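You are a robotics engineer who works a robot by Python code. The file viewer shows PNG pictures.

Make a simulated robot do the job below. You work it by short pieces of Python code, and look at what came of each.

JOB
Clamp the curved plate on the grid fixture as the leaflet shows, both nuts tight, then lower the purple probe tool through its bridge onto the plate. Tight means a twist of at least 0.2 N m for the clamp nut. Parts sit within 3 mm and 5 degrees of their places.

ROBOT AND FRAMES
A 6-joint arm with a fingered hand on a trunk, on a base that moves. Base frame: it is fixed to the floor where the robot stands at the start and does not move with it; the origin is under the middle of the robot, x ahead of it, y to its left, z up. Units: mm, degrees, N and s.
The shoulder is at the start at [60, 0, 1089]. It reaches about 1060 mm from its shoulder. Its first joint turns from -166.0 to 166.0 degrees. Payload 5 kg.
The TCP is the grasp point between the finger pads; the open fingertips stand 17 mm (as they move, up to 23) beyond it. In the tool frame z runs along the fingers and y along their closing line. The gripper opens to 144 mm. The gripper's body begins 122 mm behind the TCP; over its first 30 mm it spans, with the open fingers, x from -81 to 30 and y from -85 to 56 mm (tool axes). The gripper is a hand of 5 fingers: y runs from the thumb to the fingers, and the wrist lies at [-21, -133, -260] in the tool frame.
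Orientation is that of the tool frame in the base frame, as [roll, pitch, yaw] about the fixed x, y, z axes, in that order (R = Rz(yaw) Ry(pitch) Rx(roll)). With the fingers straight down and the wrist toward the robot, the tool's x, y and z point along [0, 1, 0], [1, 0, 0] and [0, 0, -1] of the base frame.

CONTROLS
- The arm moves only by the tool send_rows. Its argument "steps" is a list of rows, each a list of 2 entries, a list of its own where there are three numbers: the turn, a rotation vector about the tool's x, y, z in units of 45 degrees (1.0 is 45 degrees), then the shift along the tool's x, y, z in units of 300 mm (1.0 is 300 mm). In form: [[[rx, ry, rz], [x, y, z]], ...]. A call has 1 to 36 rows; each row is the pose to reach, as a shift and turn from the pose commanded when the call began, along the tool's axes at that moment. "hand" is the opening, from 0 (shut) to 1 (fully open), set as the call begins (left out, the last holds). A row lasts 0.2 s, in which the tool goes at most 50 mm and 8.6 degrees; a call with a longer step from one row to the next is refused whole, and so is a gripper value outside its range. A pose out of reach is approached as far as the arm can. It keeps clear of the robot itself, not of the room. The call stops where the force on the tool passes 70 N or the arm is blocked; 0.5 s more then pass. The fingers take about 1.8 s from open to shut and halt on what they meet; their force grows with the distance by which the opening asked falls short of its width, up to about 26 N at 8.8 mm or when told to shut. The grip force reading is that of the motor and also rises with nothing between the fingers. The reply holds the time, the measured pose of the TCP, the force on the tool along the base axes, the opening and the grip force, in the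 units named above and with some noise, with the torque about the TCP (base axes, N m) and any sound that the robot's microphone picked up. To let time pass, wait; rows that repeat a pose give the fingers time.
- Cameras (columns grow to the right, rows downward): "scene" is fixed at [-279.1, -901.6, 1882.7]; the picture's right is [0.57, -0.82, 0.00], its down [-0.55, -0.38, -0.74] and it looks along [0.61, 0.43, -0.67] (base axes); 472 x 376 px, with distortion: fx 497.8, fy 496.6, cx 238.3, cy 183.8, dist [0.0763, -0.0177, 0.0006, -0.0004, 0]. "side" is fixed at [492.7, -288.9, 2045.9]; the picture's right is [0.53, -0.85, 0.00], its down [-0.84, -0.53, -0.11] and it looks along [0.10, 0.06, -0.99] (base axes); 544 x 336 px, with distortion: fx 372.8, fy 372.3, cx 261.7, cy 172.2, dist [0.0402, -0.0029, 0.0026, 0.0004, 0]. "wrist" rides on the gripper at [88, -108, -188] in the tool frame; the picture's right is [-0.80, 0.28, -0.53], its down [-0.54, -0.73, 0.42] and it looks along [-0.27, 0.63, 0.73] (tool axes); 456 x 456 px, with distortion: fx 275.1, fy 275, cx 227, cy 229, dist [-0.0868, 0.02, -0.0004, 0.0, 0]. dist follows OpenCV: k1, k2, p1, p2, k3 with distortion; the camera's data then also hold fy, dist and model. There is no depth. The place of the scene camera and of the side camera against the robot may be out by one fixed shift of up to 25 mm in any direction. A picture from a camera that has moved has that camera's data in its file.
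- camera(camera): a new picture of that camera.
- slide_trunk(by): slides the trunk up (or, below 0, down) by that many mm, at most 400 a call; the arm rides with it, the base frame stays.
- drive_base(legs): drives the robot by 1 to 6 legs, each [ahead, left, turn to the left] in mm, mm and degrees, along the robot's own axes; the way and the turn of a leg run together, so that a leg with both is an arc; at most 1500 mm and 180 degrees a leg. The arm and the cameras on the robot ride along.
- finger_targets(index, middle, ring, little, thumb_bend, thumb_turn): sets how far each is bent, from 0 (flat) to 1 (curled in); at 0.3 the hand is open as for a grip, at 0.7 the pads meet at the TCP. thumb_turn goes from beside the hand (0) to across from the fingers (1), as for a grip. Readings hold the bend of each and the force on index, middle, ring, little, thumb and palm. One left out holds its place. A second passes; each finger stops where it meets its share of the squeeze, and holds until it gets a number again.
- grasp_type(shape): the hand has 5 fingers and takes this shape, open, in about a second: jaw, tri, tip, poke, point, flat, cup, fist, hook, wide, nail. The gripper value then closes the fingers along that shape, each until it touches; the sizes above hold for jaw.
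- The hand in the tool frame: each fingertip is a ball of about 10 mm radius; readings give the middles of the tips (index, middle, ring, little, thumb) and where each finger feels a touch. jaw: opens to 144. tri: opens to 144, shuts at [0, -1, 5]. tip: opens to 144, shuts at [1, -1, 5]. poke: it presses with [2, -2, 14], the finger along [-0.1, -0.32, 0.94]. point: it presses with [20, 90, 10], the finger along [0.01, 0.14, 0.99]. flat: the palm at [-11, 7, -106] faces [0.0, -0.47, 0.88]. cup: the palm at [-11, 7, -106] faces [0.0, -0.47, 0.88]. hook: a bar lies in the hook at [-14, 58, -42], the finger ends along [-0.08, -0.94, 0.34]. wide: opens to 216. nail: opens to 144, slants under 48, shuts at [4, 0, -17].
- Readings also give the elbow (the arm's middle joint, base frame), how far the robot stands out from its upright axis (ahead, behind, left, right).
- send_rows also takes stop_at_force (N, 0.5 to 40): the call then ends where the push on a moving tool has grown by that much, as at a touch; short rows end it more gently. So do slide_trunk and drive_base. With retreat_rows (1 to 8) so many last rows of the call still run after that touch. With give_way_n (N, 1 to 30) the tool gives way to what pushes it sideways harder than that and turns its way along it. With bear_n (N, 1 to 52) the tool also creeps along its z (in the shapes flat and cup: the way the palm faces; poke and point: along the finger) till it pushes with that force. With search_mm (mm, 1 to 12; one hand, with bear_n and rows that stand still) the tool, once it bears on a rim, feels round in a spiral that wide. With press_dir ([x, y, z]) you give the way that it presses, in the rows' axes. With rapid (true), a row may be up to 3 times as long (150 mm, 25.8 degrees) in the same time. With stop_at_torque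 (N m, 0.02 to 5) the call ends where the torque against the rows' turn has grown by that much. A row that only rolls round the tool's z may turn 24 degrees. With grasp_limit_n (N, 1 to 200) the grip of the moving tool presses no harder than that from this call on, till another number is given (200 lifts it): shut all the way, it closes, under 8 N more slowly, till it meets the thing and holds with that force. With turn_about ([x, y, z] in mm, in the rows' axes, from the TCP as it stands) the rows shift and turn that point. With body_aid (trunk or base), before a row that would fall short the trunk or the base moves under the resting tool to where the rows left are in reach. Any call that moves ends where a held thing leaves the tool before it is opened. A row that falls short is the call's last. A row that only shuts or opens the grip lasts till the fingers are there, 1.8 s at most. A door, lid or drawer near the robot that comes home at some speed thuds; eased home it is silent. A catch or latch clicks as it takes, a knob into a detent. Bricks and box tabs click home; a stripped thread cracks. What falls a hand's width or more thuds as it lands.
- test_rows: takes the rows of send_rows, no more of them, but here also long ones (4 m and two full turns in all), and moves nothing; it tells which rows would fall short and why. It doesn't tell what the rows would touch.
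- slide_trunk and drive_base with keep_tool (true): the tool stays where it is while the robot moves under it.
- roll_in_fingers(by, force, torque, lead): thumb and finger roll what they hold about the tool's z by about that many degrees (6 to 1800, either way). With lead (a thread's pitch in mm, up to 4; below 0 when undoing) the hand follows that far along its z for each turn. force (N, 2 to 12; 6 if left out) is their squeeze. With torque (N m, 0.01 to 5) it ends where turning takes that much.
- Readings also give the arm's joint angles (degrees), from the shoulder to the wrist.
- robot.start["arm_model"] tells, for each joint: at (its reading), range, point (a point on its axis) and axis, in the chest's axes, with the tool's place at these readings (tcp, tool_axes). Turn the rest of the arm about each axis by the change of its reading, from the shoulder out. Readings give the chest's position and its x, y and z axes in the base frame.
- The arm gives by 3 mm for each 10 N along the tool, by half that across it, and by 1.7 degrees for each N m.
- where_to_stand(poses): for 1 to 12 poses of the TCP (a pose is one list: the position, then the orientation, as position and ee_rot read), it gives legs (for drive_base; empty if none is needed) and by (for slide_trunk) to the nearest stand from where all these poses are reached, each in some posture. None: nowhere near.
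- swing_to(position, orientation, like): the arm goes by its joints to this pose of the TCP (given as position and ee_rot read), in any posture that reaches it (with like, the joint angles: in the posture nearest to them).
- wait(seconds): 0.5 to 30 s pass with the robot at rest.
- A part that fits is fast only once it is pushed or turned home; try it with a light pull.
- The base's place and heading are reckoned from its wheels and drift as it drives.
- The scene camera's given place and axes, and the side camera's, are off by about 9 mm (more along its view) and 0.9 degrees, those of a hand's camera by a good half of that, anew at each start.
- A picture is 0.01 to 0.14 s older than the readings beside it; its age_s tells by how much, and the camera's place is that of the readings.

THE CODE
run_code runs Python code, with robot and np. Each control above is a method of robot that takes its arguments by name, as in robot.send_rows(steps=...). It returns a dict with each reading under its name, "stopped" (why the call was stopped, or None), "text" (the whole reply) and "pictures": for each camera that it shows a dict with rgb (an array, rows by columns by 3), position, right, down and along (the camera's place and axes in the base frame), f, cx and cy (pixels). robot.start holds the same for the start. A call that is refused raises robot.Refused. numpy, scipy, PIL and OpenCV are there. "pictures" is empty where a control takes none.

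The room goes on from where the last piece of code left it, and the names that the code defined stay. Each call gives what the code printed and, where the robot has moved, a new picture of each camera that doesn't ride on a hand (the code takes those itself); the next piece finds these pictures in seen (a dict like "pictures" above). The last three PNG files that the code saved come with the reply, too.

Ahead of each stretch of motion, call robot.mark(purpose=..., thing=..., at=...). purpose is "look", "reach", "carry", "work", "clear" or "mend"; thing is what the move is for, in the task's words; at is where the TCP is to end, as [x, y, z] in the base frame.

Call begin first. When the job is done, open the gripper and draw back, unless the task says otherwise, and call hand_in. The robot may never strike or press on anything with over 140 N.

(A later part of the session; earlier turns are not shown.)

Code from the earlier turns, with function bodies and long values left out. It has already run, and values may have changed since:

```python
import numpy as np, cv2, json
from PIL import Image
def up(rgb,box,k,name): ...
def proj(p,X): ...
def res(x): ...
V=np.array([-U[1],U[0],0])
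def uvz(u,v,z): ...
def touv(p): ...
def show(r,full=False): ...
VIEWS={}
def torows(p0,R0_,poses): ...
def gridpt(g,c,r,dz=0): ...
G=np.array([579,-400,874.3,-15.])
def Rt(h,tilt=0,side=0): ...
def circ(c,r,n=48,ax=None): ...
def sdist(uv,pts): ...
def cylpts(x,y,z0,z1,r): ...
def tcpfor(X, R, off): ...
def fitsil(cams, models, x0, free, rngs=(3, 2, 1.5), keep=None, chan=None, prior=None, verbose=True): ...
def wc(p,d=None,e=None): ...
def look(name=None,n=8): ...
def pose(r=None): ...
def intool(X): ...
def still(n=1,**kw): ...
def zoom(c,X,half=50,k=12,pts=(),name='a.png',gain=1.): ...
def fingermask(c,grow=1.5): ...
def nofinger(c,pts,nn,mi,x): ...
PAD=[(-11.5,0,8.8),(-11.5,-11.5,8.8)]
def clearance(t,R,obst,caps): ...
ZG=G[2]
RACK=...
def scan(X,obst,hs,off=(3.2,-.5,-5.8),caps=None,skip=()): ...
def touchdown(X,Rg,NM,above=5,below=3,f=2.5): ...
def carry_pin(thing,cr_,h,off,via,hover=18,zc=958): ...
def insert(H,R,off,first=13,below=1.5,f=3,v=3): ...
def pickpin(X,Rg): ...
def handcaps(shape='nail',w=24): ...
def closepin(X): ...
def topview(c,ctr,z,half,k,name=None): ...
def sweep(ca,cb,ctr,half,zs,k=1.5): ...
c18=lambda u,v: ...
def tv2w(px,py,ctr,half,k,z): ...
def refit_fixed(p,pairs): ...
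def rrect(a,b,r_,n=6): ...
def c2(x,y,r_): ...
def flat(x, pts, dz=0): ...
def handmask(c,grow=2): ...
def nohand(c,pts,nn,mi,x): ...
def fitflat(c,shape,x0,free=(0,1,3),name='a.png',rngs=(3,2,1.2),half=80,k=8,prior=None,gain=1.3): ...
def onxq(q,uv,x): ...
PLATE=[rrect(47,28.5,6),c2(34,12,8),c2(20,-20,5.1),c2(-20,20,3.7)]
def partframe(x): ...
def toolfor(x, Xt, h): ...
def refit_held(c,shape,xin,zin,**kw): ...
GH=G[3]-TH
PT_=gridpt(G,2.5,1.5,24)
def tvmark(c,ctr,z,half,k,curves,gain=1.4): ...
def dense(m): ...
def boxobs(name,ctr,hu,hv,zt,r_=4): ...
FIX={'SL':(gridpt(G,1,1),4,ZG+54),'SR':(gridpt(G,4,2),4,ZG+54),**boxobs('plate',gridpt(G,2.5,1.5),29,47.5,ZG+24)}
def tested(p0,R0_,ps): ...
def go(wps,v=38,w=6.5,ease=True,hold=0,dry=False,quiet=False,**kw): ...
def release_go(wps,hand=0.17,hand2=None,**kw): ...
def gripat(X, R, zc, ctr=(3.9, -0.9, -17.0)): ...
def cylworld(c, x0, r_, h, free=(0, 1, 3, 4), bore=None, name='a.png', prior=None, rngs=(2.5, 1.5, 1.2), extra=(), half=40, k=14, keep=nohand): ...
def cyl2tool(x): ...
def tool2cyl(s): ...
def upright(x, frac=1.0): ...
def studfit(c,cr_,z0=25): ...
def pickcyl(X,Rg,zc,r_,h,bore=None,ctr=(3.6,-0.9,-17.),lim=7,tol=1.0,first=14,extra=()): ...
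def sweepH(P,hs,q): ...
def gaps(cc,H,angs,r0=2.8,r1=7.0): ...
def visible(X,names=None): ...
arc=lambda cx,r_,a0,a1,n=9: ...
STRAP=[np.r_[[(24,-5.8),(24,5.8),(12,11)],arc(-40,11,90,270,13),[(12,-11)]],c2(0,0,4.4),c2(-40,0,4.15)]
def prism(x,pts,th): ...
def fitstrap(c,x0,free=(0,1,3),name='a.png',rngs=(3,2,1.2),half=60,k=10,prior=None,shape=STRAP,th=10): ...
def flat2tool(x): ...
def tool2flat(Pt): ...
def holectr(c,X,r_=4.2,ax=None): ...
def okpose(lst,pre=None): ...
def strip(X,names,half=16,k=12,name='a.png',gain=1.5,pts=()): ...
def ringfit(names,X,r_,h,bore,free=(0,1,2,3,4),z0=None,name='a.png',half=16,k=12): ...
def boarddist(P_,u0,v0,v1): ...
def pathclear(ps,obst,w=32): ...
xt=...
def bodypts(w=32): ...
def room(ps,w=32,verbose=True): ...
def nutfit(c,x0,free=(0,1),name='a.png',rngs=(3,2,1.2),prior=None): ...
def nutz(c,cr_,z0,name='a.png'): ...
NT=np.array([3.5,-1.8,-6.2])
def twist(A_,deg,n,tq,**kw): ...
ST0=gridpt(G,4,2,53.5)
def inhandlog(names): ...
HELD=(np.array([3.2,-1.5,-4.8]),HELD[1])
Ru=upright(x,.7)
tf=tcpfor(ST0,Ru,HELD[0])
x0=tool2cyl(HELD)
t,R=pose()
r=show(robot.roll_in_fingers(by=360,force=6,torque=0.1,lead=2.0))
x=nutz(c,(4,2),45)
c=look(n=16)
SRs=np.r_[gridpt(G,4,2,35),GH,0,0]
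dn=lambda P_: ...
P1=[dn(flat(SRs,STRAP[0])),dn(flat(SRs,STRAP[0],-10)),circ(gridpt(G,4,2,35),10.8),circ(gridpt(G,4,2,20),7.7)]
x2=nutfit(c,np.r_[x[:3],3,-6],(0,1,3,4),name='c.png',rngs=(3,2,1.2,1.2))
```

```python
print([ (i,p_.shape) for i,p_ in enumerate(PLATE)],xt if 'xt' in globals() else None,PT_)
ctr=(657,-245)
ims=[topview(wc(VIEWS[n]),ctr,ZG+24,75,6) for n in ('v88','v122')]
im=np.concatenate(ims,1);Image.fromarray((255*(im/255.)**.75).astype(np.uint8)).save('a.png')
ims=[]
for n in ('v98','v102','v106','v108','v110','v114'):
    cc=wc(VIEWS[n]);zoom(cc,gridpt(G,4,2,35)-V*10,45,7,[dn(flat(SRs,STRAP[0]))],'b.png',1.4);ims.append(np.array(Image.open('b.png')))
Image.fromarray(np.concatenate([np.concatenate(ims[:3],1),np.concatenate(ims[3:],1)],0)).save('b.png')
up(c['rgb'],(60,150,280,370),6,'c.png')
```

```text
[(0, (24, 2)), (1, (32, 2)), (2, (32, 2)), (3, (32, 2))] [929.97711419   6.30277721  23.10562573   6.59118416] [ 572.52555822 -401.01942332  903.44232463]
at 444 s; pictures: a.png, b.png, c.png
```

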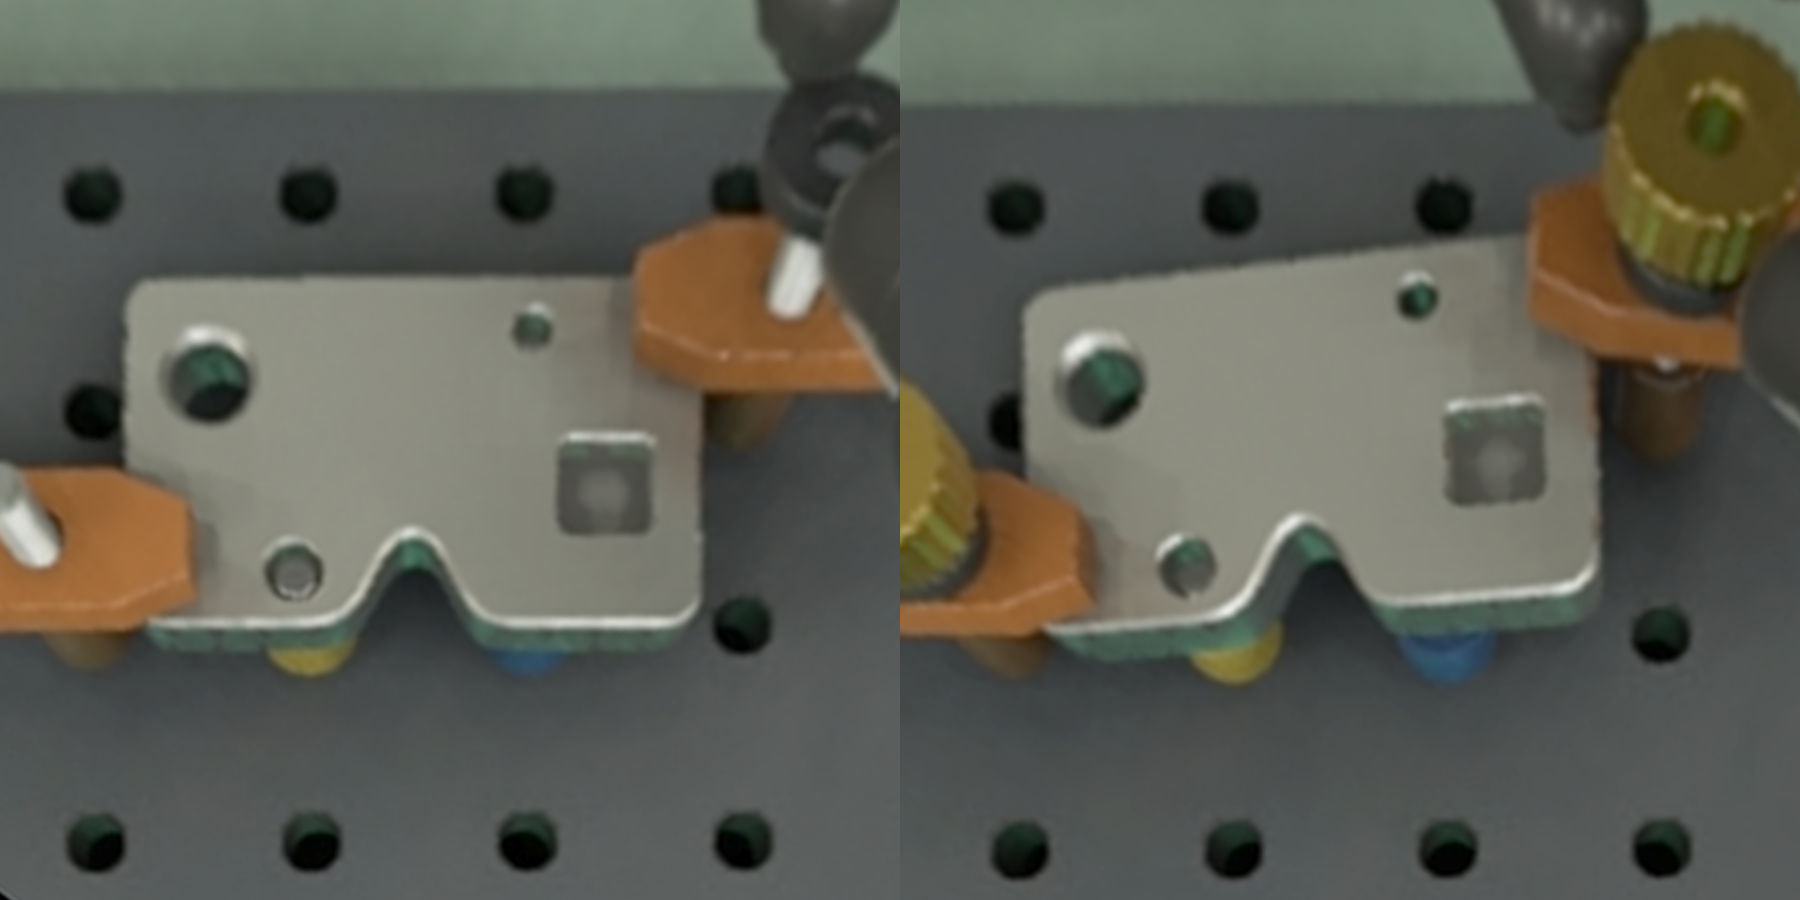

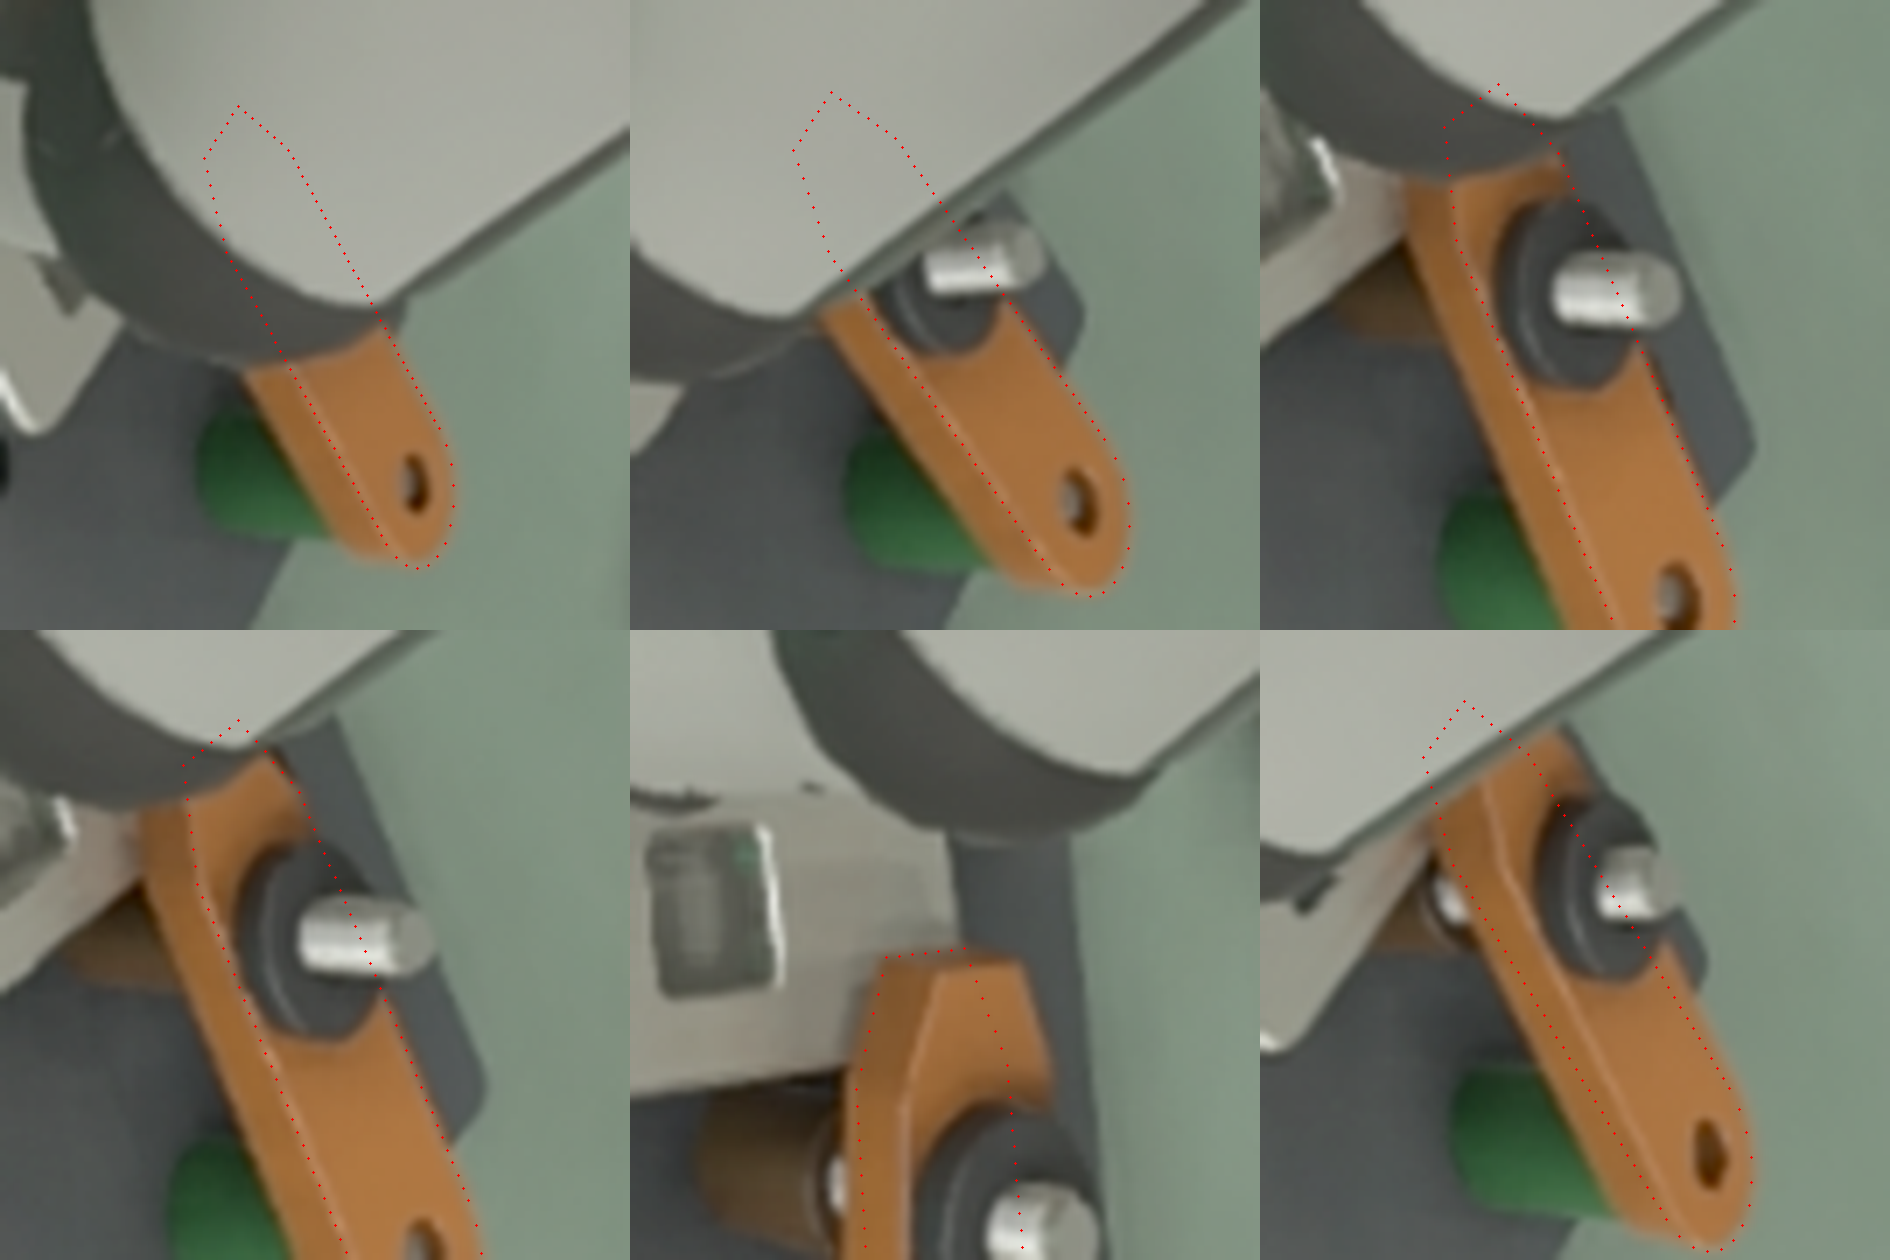

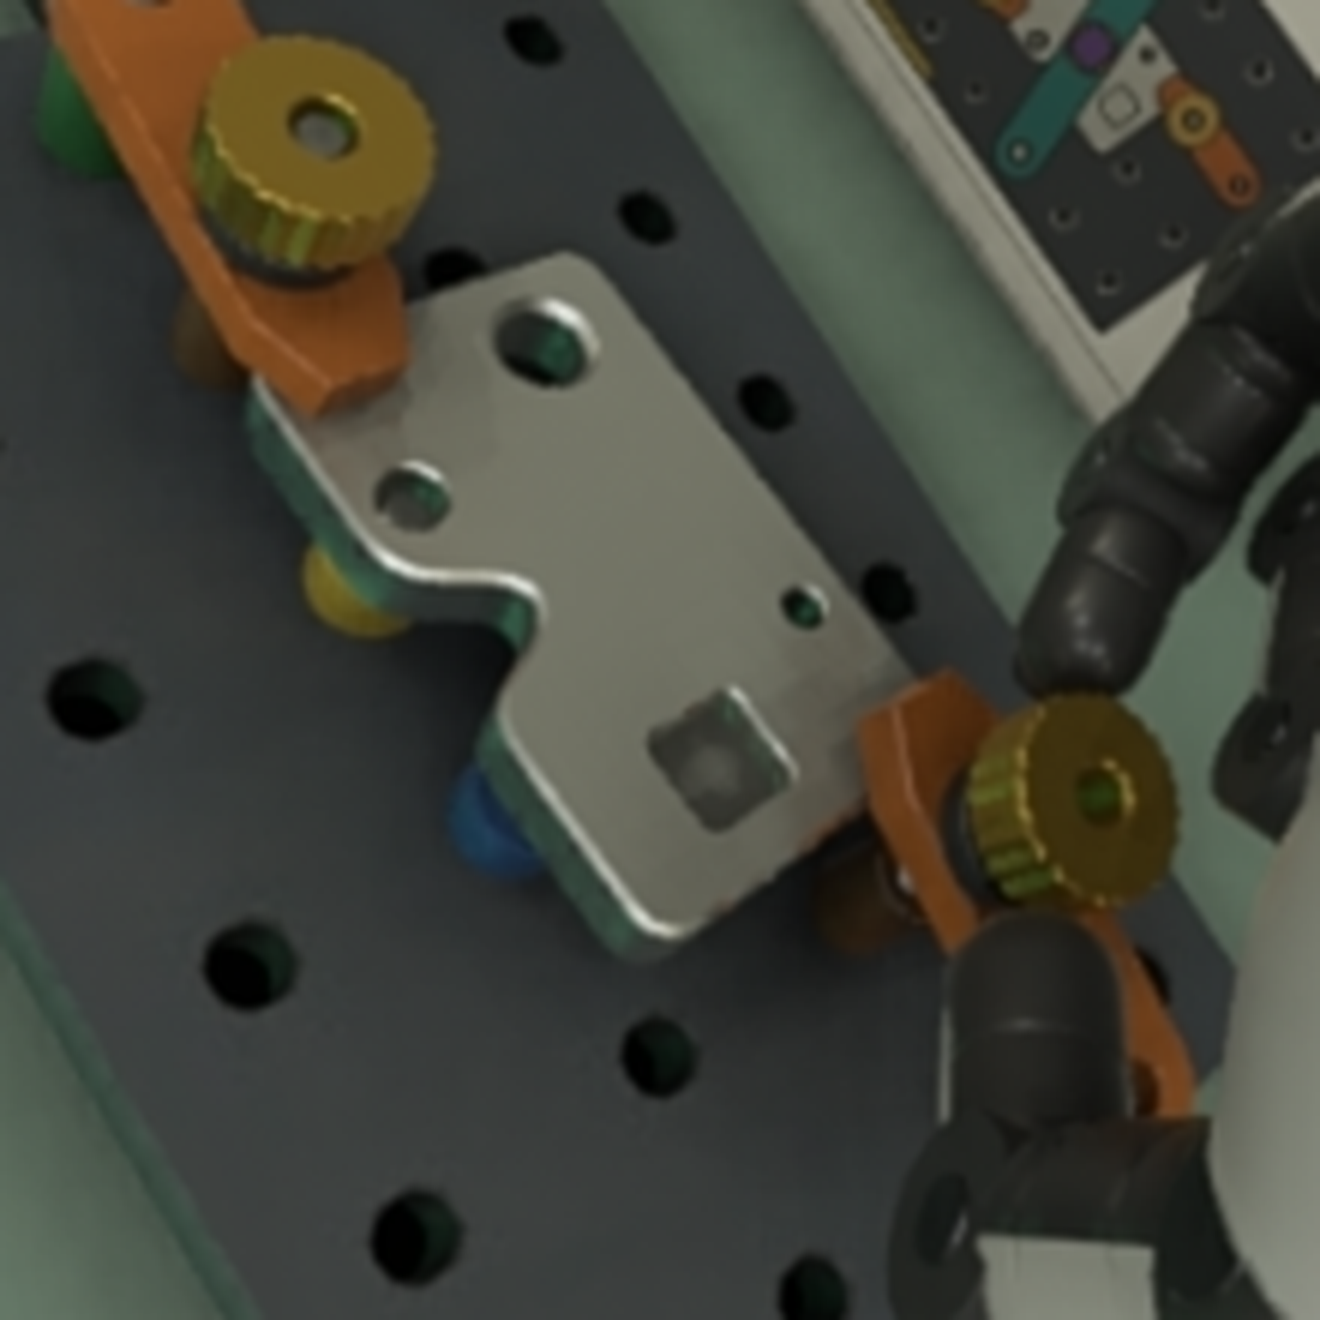

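```python
print(PLATE[0].round(1).tolist(),[p_.mean(0).round(1).tolist() for p_ in PLATE[1:]])
xpl=np.r_[PT_,GH,0,0]
xa=fitflat(wc(VIEWS['v88']),PLATE,xpl,range(6),name=None,rngs=(2,1.5,1.2));print(xa-xpl)
for x0_ in (xpl+[0,0,3.5,0,-6,0],xpl+[0,0,4,0,-6,-3]):
    xb=fitflat([c,wc(VIEWS['v119'])],PLATE,x0_,range(6),name='a.png',rngs=(5,3,2,1.2));print(xb-xpl)
SLs=np.r_[gridpt(G,1,1,35),GH+180,0,0]
for n in ('v88','v122','v119'):
    cc=wc(VIEWS[n]);ms=[lambda x:prism(x,STRAP[0],10),lambda x:flat(x,STRAP[2]),lambda x:flat(x,STRAP[0])]
    kp=lambda c_,p_,n_,mi,x_:nohand(c_,p_,n_,mi,x_)&(sdist(proj(c_,cylpts(SLs[0],SLs[1],ZG+35,ZG+57,15.5)),p_)>0)&(p_.min(1)>4)
    xs_=fitsil([cc],ms,SLs,(2,4,5),rngs=(3,2,1.2),keep=kp);print(n,(xs_-SLs).round(2))
for n in ('v122','v119','v113','v110'): nutz(wc(VIEWS[n]),(1,1),40,None)
```

```text
[[47.0, 22.5], [46.7, 24.4], [45.9, 26.0], [44.5, 27.4], [42.9, 28.2], [41.0, 28.5], [-41.0, 28.5], [-42.9, 28.2], [-44.5, 27.4], [-45.9, 26.0], [-46.7, 24.4], [-47.0, 22.5], [-47.0, -22.5], [-46.7, -24.4], [-45.9, -26.0], [-44.5, -27.4], [-42.9, -28.2], [-41.0, -28.5], [41.0, -28.5], [42.9, -28.2], [44.5, -27.4], [45.9, -26.0], [46.7, -24.4], [47.0, -22.5]] [[34.0, 12.0], [20.0, -20.0], [-20.0, 20.0]]
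  fit n 351 med 0.13
  part [ 653.73 -238.93  909.1 ] [-0.14 -0.4   0.33]
[-2.91080486  1.03233903  5.6624832  -0.36246903 -0.40495196  0.32694715]
  fit n 657 med 0.22
  part [ 654.35 -238.67  911.51] [ 1.29 -6.75  0.11]
[-2.24748583  1.12762107  8.07231253  1.05859505 -6.74802411  0.10934187]
  fit n 657 med 0.22
  part [ 654.35 -238.67  911.51] [ 1.29 -6.75  0.11]
[-2.24748339  1.12761814  8.07231247  1.05859154 -6.74803348  0.10934805]
  fit n 305 med 0.25
v88 [0.   0.   2.07 0.   2.01 0.29]
  fit n 312 med 0.25
v122 [ 0.    0.    0.5   0.   -0.51  0.8 ]
  fit n 289 med 0.26
v119 [0.   0.   1.23 0.   0.53 0.15]
  fit n 255 med 0.23
  nut [ 568.49 -337.9   920.32    0.      0.  ] in tool [126.88  23.15  -1.14]
nut bottom 40.44
  fit n 244 med 0.25
  nut [ 568.49 -337.9   920.29    0.      0.  ] in tool [126.88  23.15  -1.12]
nut bottom 40.41
  fit n 140 med 0.23
  nut [ 568.49 -337.9   919.81    0.      0.  ] in tool [126.88  23.13  -0.64]
nut bottom 39.93
  fit n 199 med 0.26
  nut [ 568.49 -337.9   919.75    0.      0.  ] in tool [126.88  23.13  -0.58]
nut bottom 39.87
at 444 s; pictures: a.png
```

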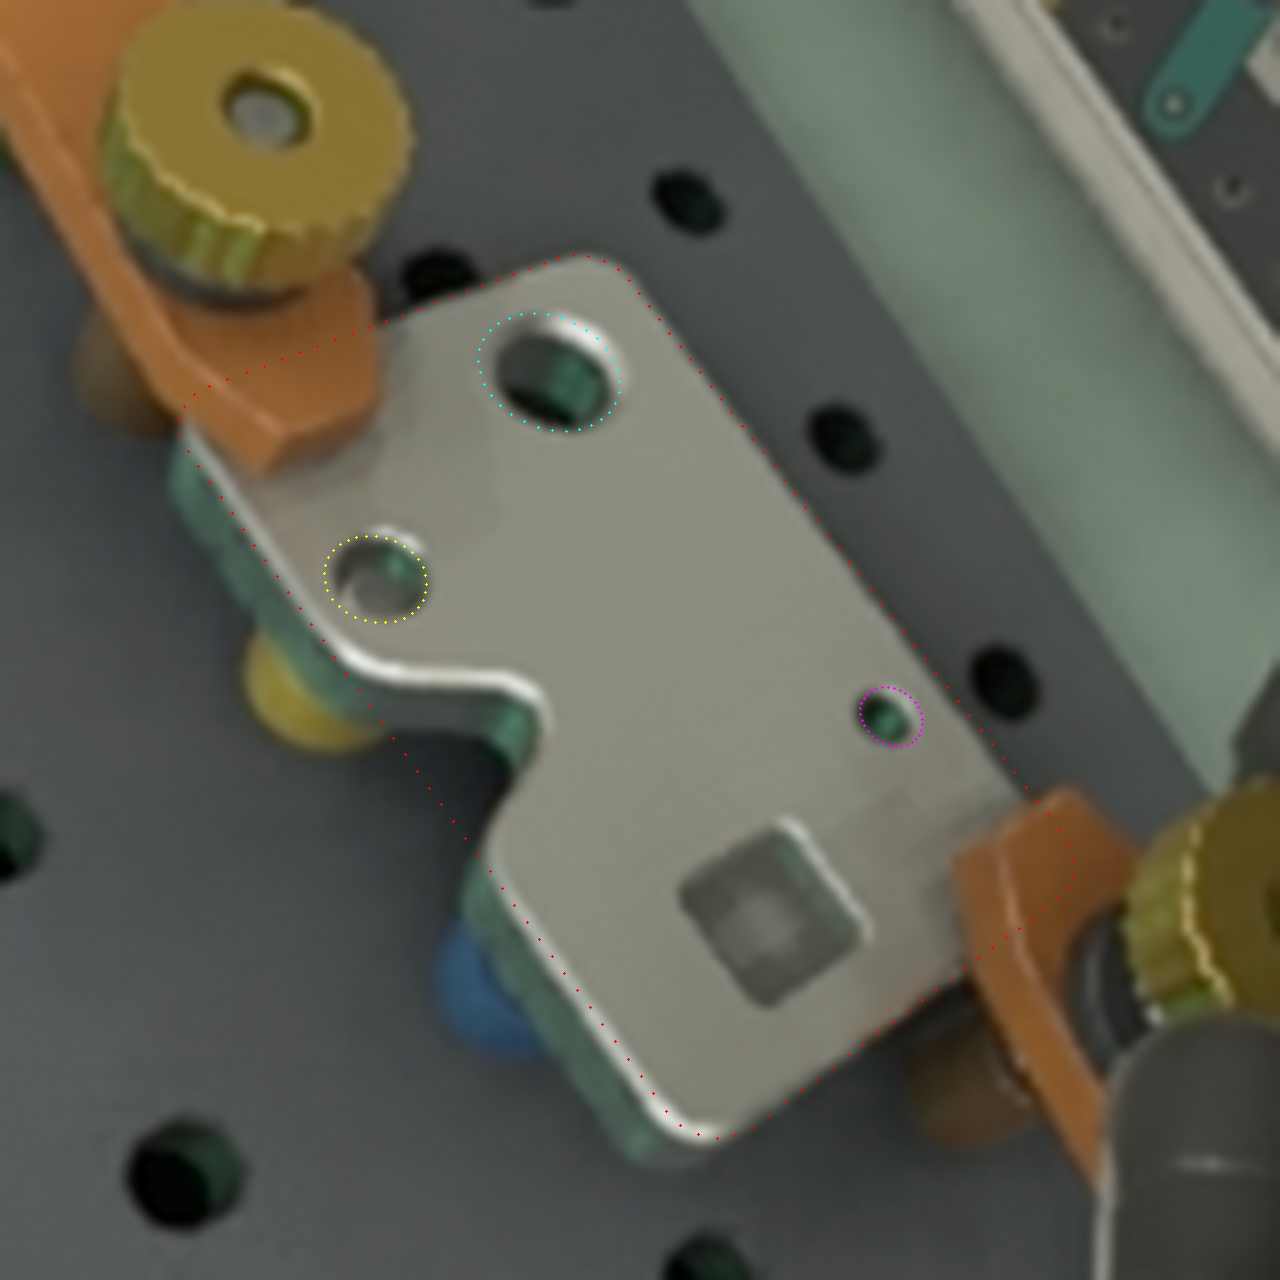

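```python
print(PAD)
def sc_(p_,x): return p_*[x[6],x[7]]
names=['v52','v61','v66','v72','v74','v38','v39','v40','v41']
names=[n for n in names if n in VIEWS]
for n in names+['v56','v88','v102','v106']: print(n,touv(wc(VIEWS[n])['position']).round(),end='; ')
print()
names=['v52','v61','v66','v72','v74','v56','v45','v46','v47']
ms=[lambda x:flat(x[:6],PLATE[0]*x[6:8])]+[(lambda x,p_=p_:flat(x[:6],p_+x[8:10])) for p_ in PLATE[2:3]]
for nm in (['v52','v61','v66','v72','v74'],['v52','v61','v66','v72','v74','v56','v57']):
    xa=fitsil([wc(VIEWS[n]) for n in nm],ms,np.r_[xpl,1,1,0,0],range(10),rngs=(2.5,1.5,1.2),keep=nohand);print((xa-np.r_[xpl,0,0,0,0]).round(2))
strip(PT_,['v52','v72'],90,5,'a.png',pts=[dn(flat(xpl,PLATE[0])),dn(flat(xpl,PLATE[0],-10))])
```

```text
[(-11.5, 0, 8.8), (-11.5, -11.5, 8.8)]
v52 [ 544. -246. 1061.]; v61 [ 547. -277. 1083.]; v66 [ 551. -276. 1074.]; v72 [ 566. -222. 1117.]; v74 [ 566. -221. 1091.]; v38 [ 552. -140. 1077.]; v39 [ 551. -141. 1070.]; v40 [ 548. -109. 1137.]; v41 [ 549. -110. 1181.]; v56 [ 495. -133. 1083.]; v88 [ 544. -245. 1121.]; v102 [ 497. -159. 1110.]; v106 [ 495. -195. 1120.]; 
  fit n 2057 med 0.12
[-0.3   0.47  0.47 -0.43 -0.38  0.46  1.02  1.02 -0.06 -0.04]
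  fit n 2057 med 0.12
[-0.3   0.47  0.47 -0.43 -0.38  0.46  1.02  1.02 -0.06 -0.04]
at 444 s; pictures: a.png
```

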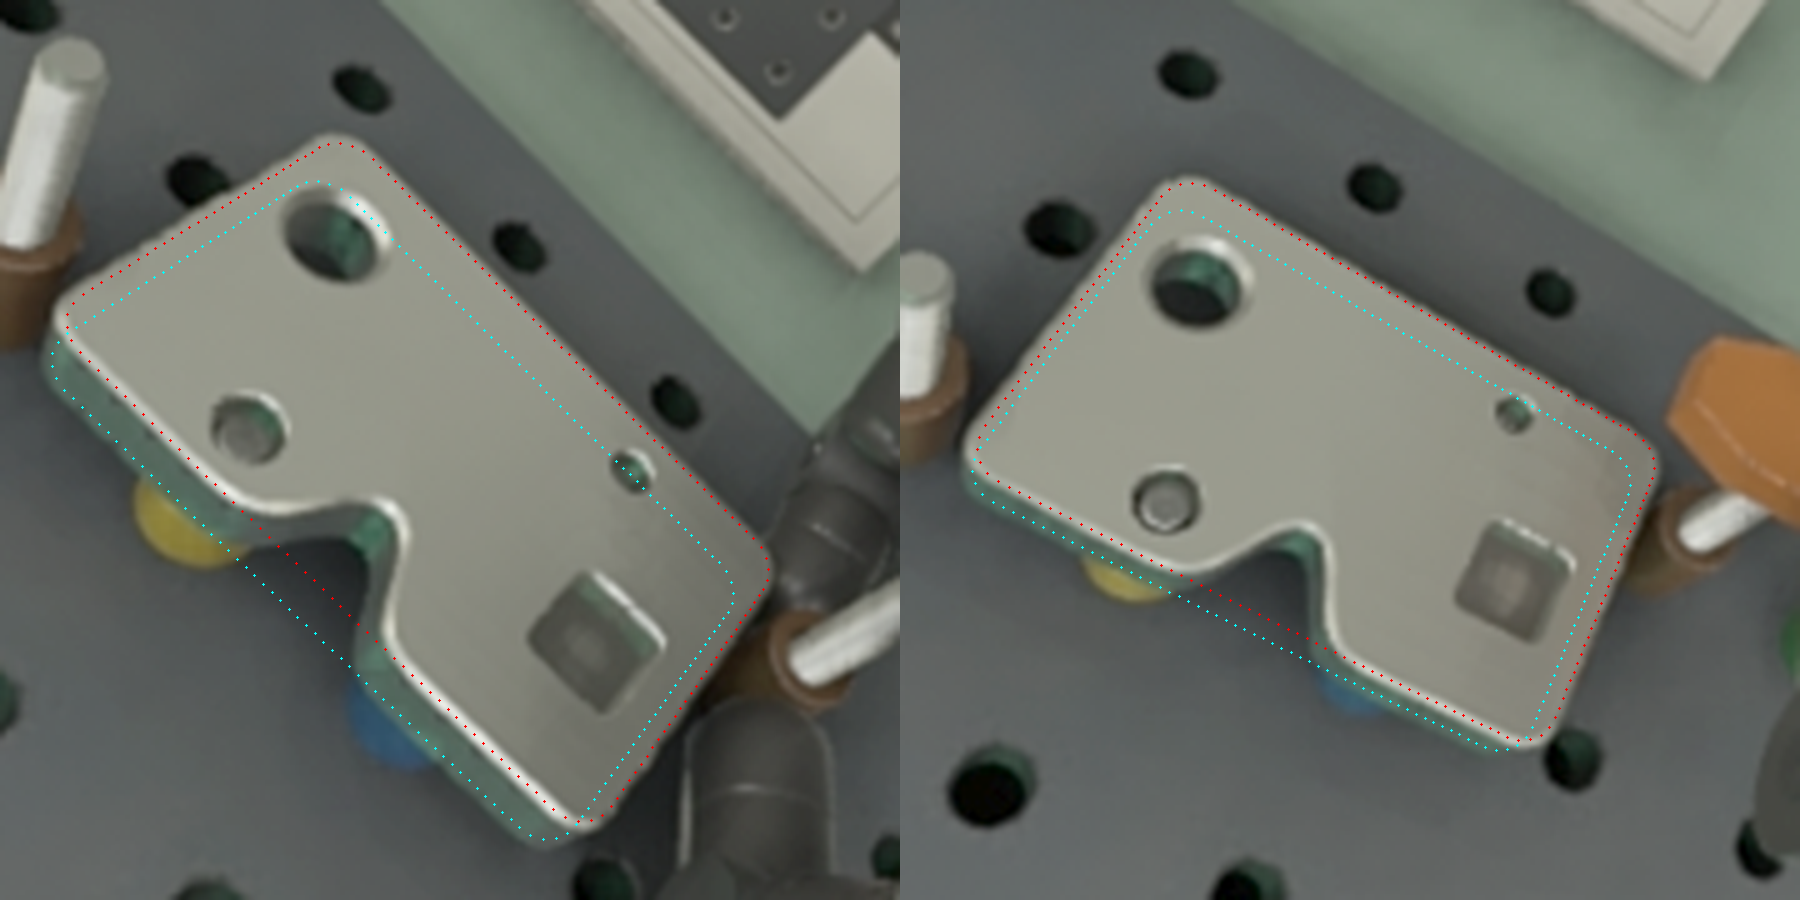

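```python
PL=[dn(flat(SLs,STRAP[0])),dn(flat(SLs,STRAP[0],-10)),flat(SLs,STRAP[2]),circ(gridpt(G,1,1,35),4.4)]
strip(gridpt(G,1,1,33)+V*12,['v88','v122'],62,8,'a.png',pts=PL)
strip(gridpt(G,1,1,33)+V*12,['v99','v102'],48,10,'b.png',pts=PL)
strip(gridpt(G,1,1,33)+V*12,['v106','v110'],48,10,'c.png',pts=PL)
```

```text
at 444 s; pictures: a.png, b.png, c.png
```

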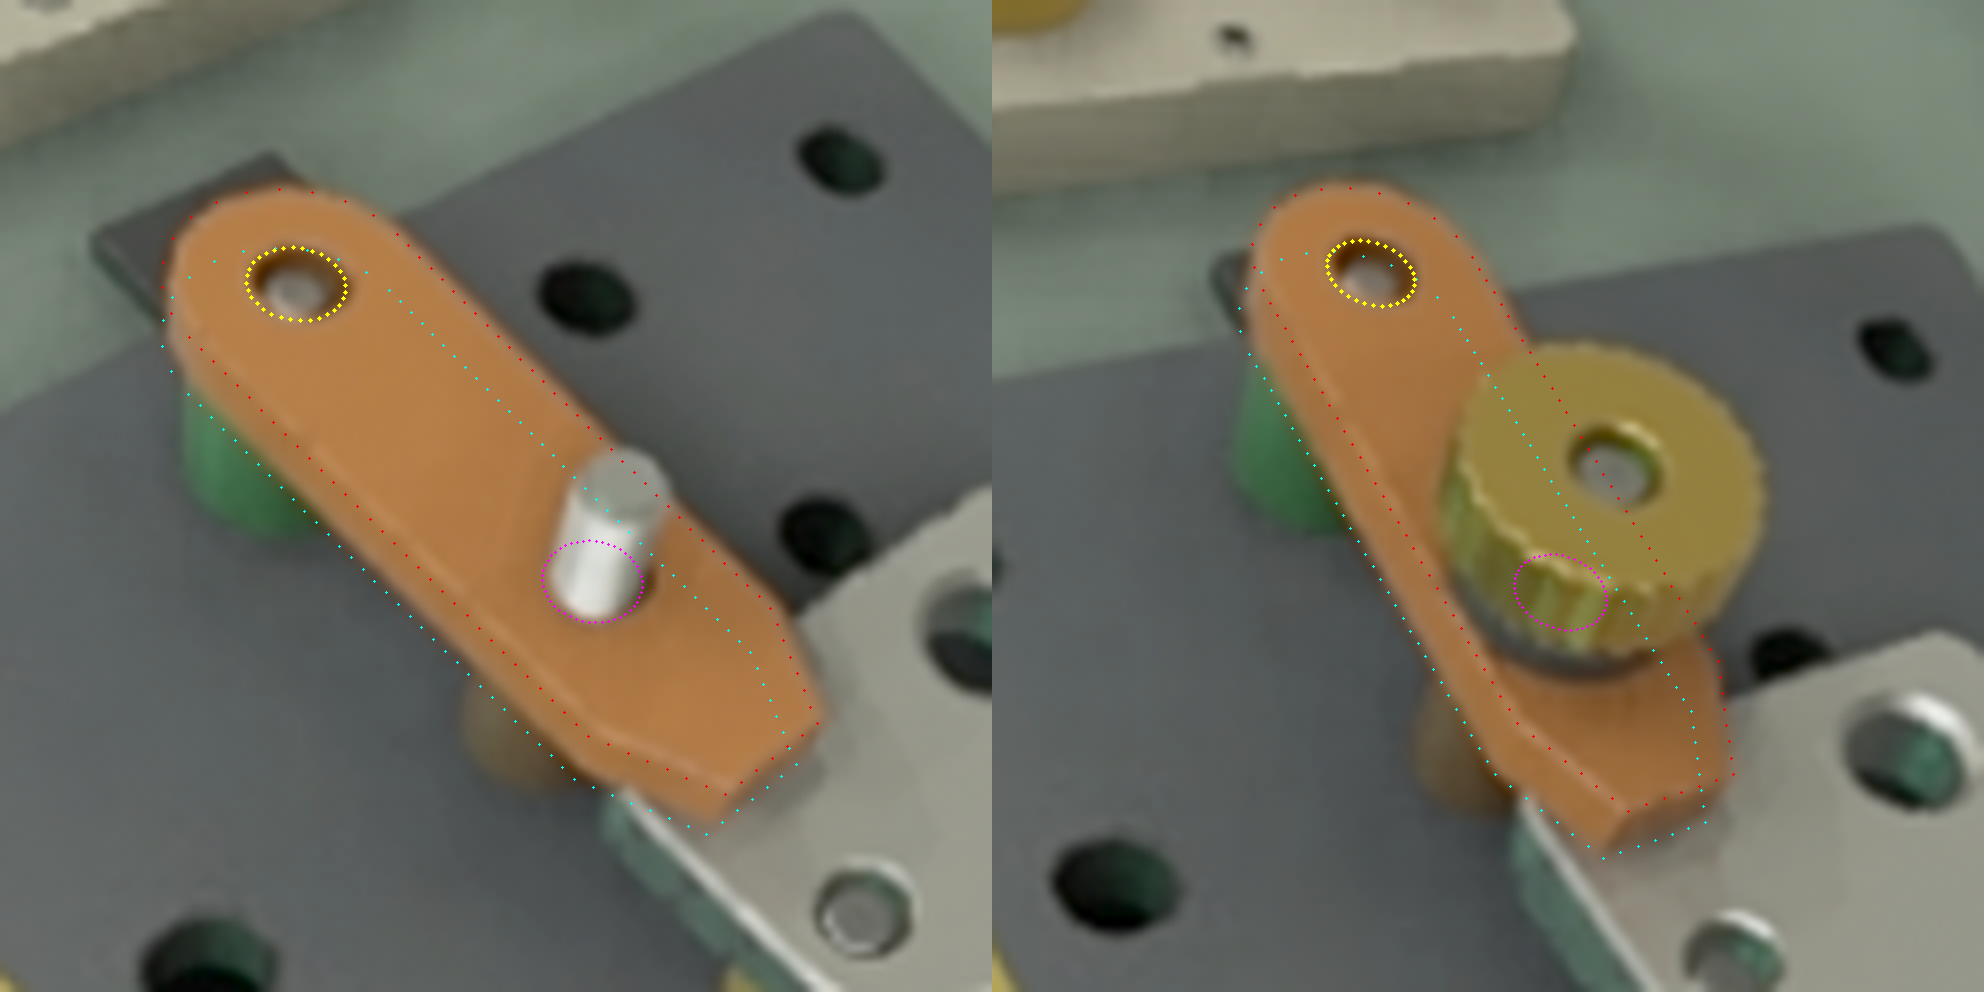

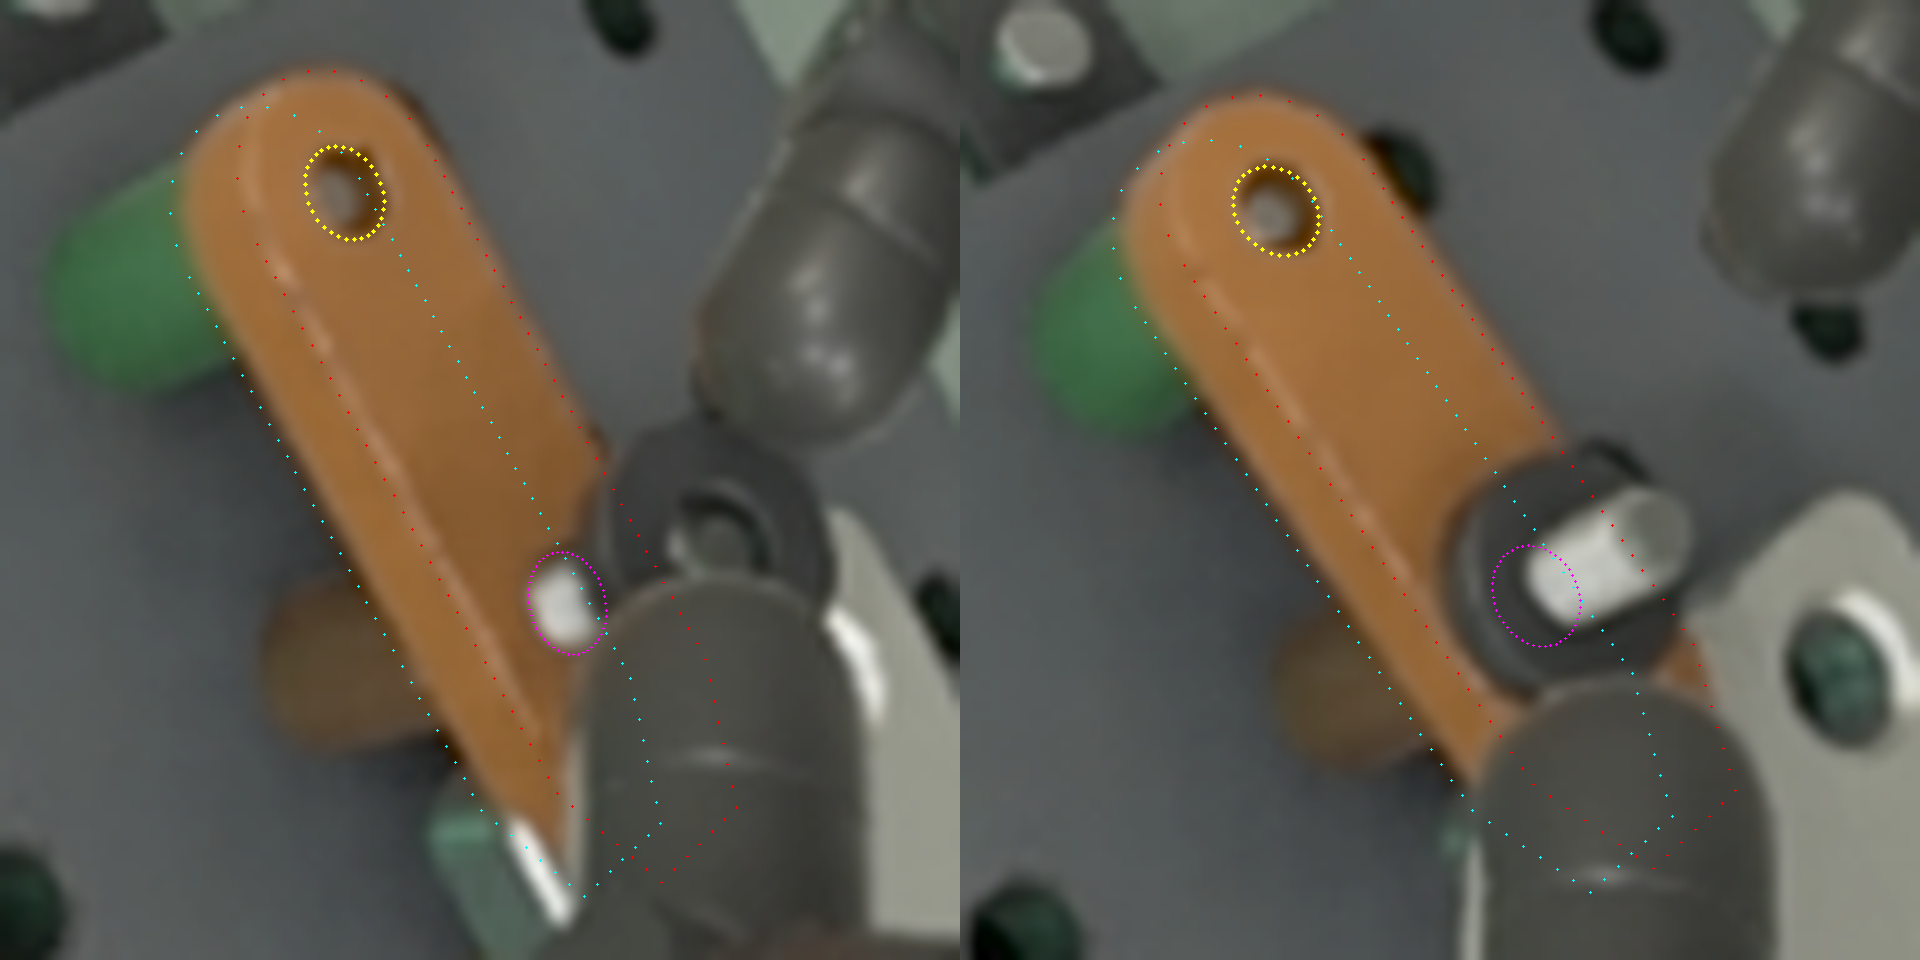

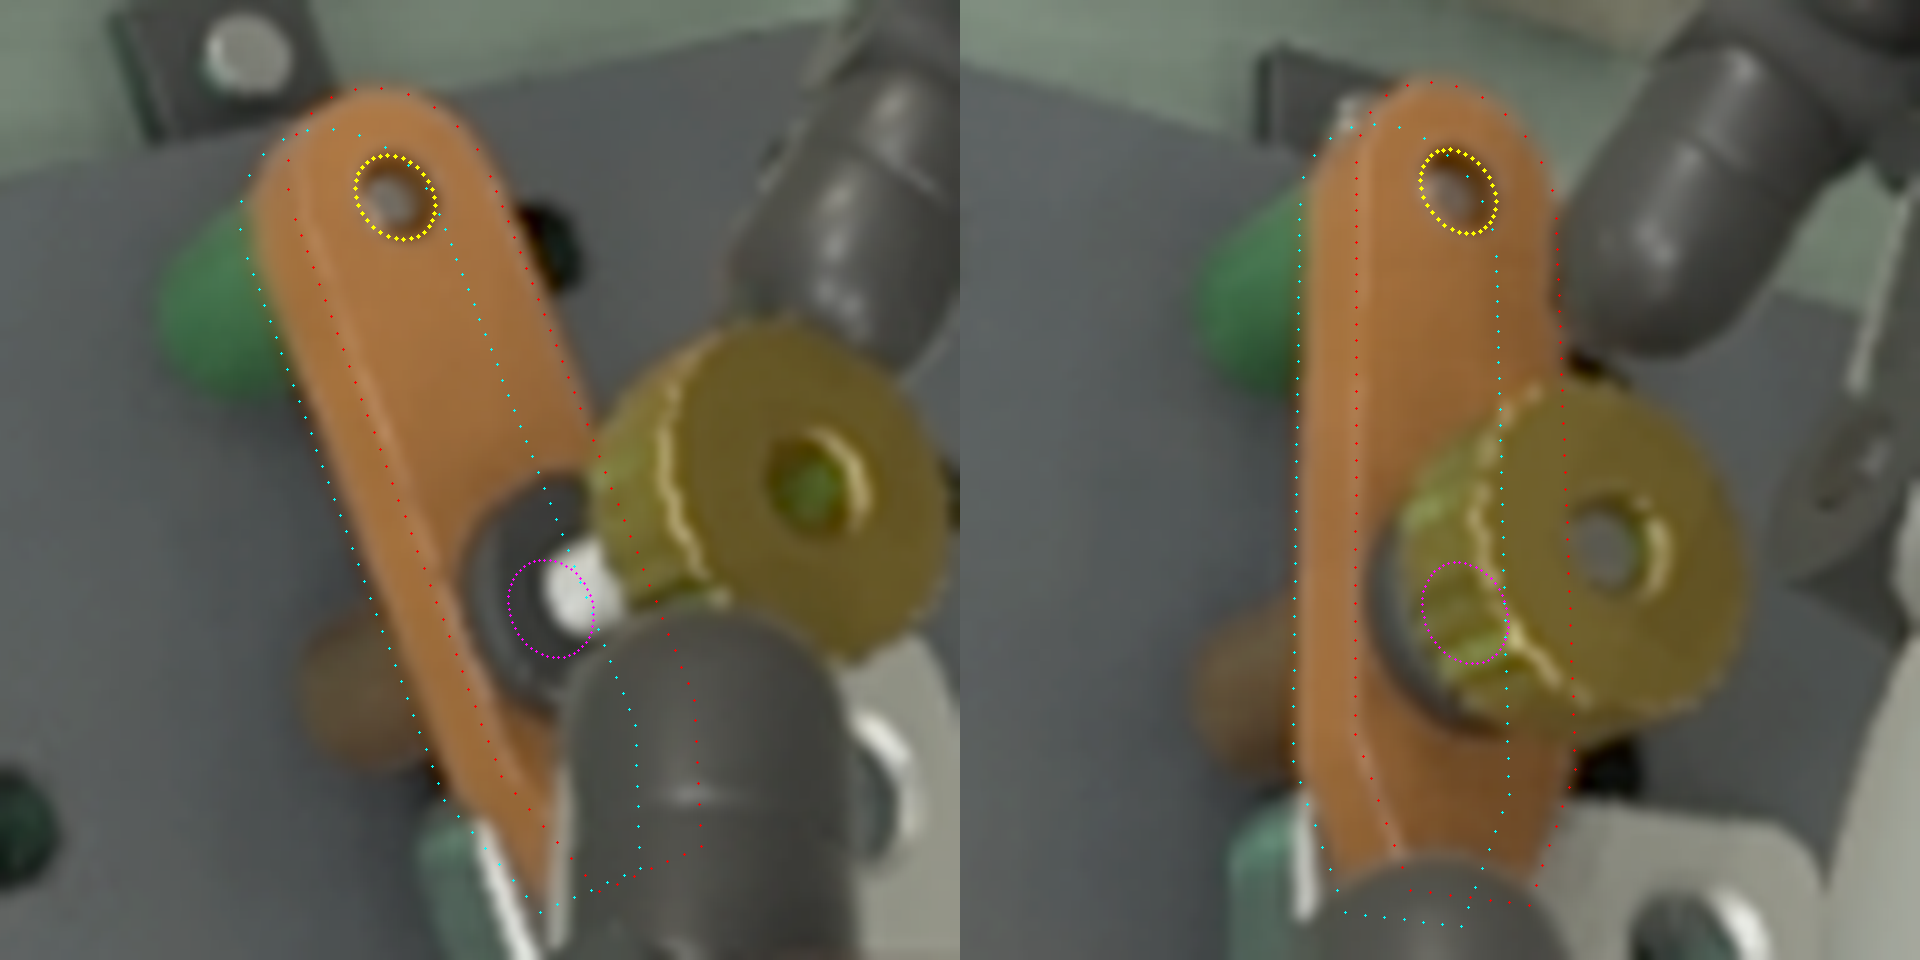

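```python
t,R=pose();AL=gridpt(G,1,1,40.5);Rg=Rt(30,1.5);tf=tcpfor(AL,Rg,NT)
wps=[(t+[0,0,14],R,9),(t+[0,0,30],R,16),(uvz(657,-243,957),Rg,30),(tf+[0,0,33],Rg,16),(tf+[0,0,19],Rg,9)]
ps=go(wps,dry=True);pathclear(ps[3:],{**FIX,**RACK,'nR':(gridpt(G,4,2),15,ZG+66)},39)
robot.mark(purpose='mend',thing='gold nut',at=list(map(float,tf)))
p0,R0_=pose();still(1,hand=0.27);r=show(robot.send_rows(steps=torows(p0,R0_,ps)))
c=look();print(r['fingertips'],intool(AL).round(2));up(c['rgb'],(0,0,456,456),2,'c.png')
```

```text
rows 12 ikerr 0.0 maxdq 5 minJ2 -14.0 minJ6 56.0 maxJ4 132.0 qend [  43.  -13.    0.  132.   30.   56. -100.]
[('nL', 10.4), ('nR', 17.3), ('SL', 19.7), ('wL', 24.0)]
t 444.4 pos [578.3, -466.7, 919.7] rot [178.2, 0.3, 105.1] F [0.3, 0.1, -0.2] T [0.01, 0.0, 0.03] w 37.8 gf 0.1 stop None
    mean force: [-0.05, -0.3, -0.18]
    finger forces: [0.1, 0.1, 0.0, 0.0, 0.0, 0.1]
    joints allow a turn about the tool's z of: [40.0, -60.0]
t 447.2 pos [571.4, -341.9, 932.0] rot [178.3, 0.0, 104.7] F [-0.4, 0.0, -0.2] T [-0.01, 0.03, -0.02] w 38.0 gf 0.0 stop None
    finger forces: [0.1, 0.1, 0.0, 0.1, 0.0, 0.0]
    joints allow a turn about the tool's z of: [30.0, -70.0]
v123 lm 79 holes 6 e [-0.15  0.45  0.47 -0.07  0.04  0.01] med 0.14 tcp [ 571.6 -340.8  932.5] [178.38   0.02 104.7 ]
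[[2.9, 29.4, -15.8], [-13.2, -5.9, -67.1], [-34.7, -10.0, -78.2], [-50.6, -11.5, -88.7], [2.6, -30.6, -17.3]] [ 3.56 -2.65 12.49]
at 447 s; pictures: scene, side, c.png
```

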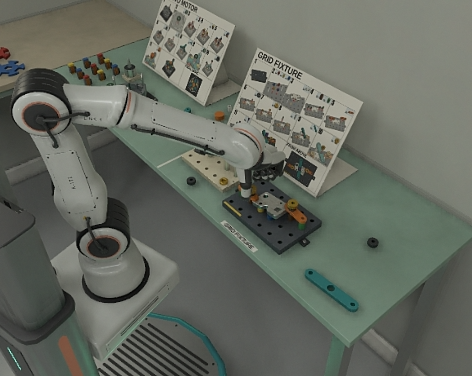

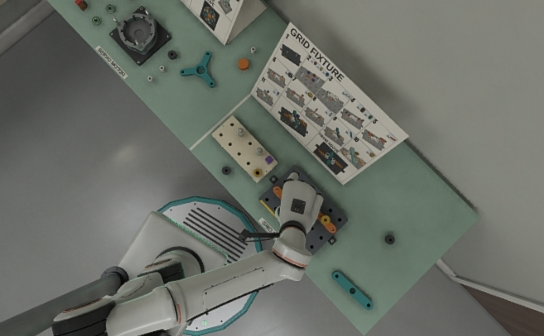

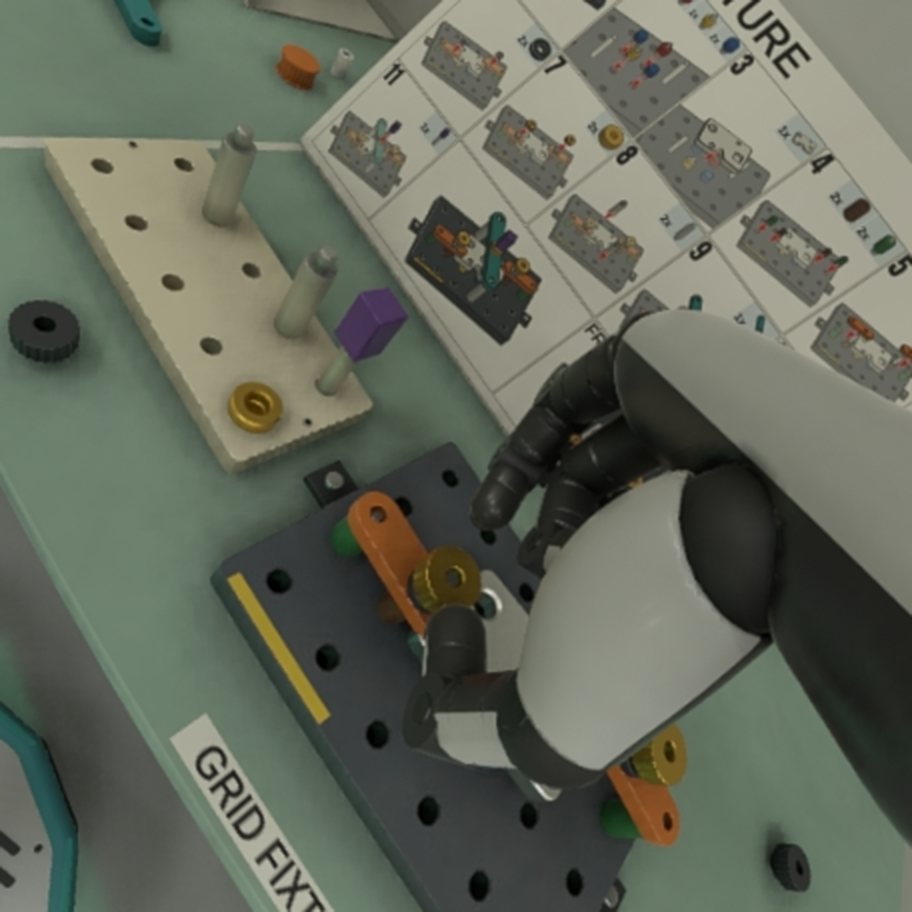

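```python
import inspect
print(pose())
```

```text
(array([ 571.60730067, -340.75984793,  932.50743468]), array([[-0.25374398,  0.96688322,  0.02740144],
       [ 0.96727135,  0.25365245,  0.0068237 ],
       [-0.00035272,  0.0282361 , -0.99960122]]))
at 447 s; pictures: none, as the robot has not moved
```

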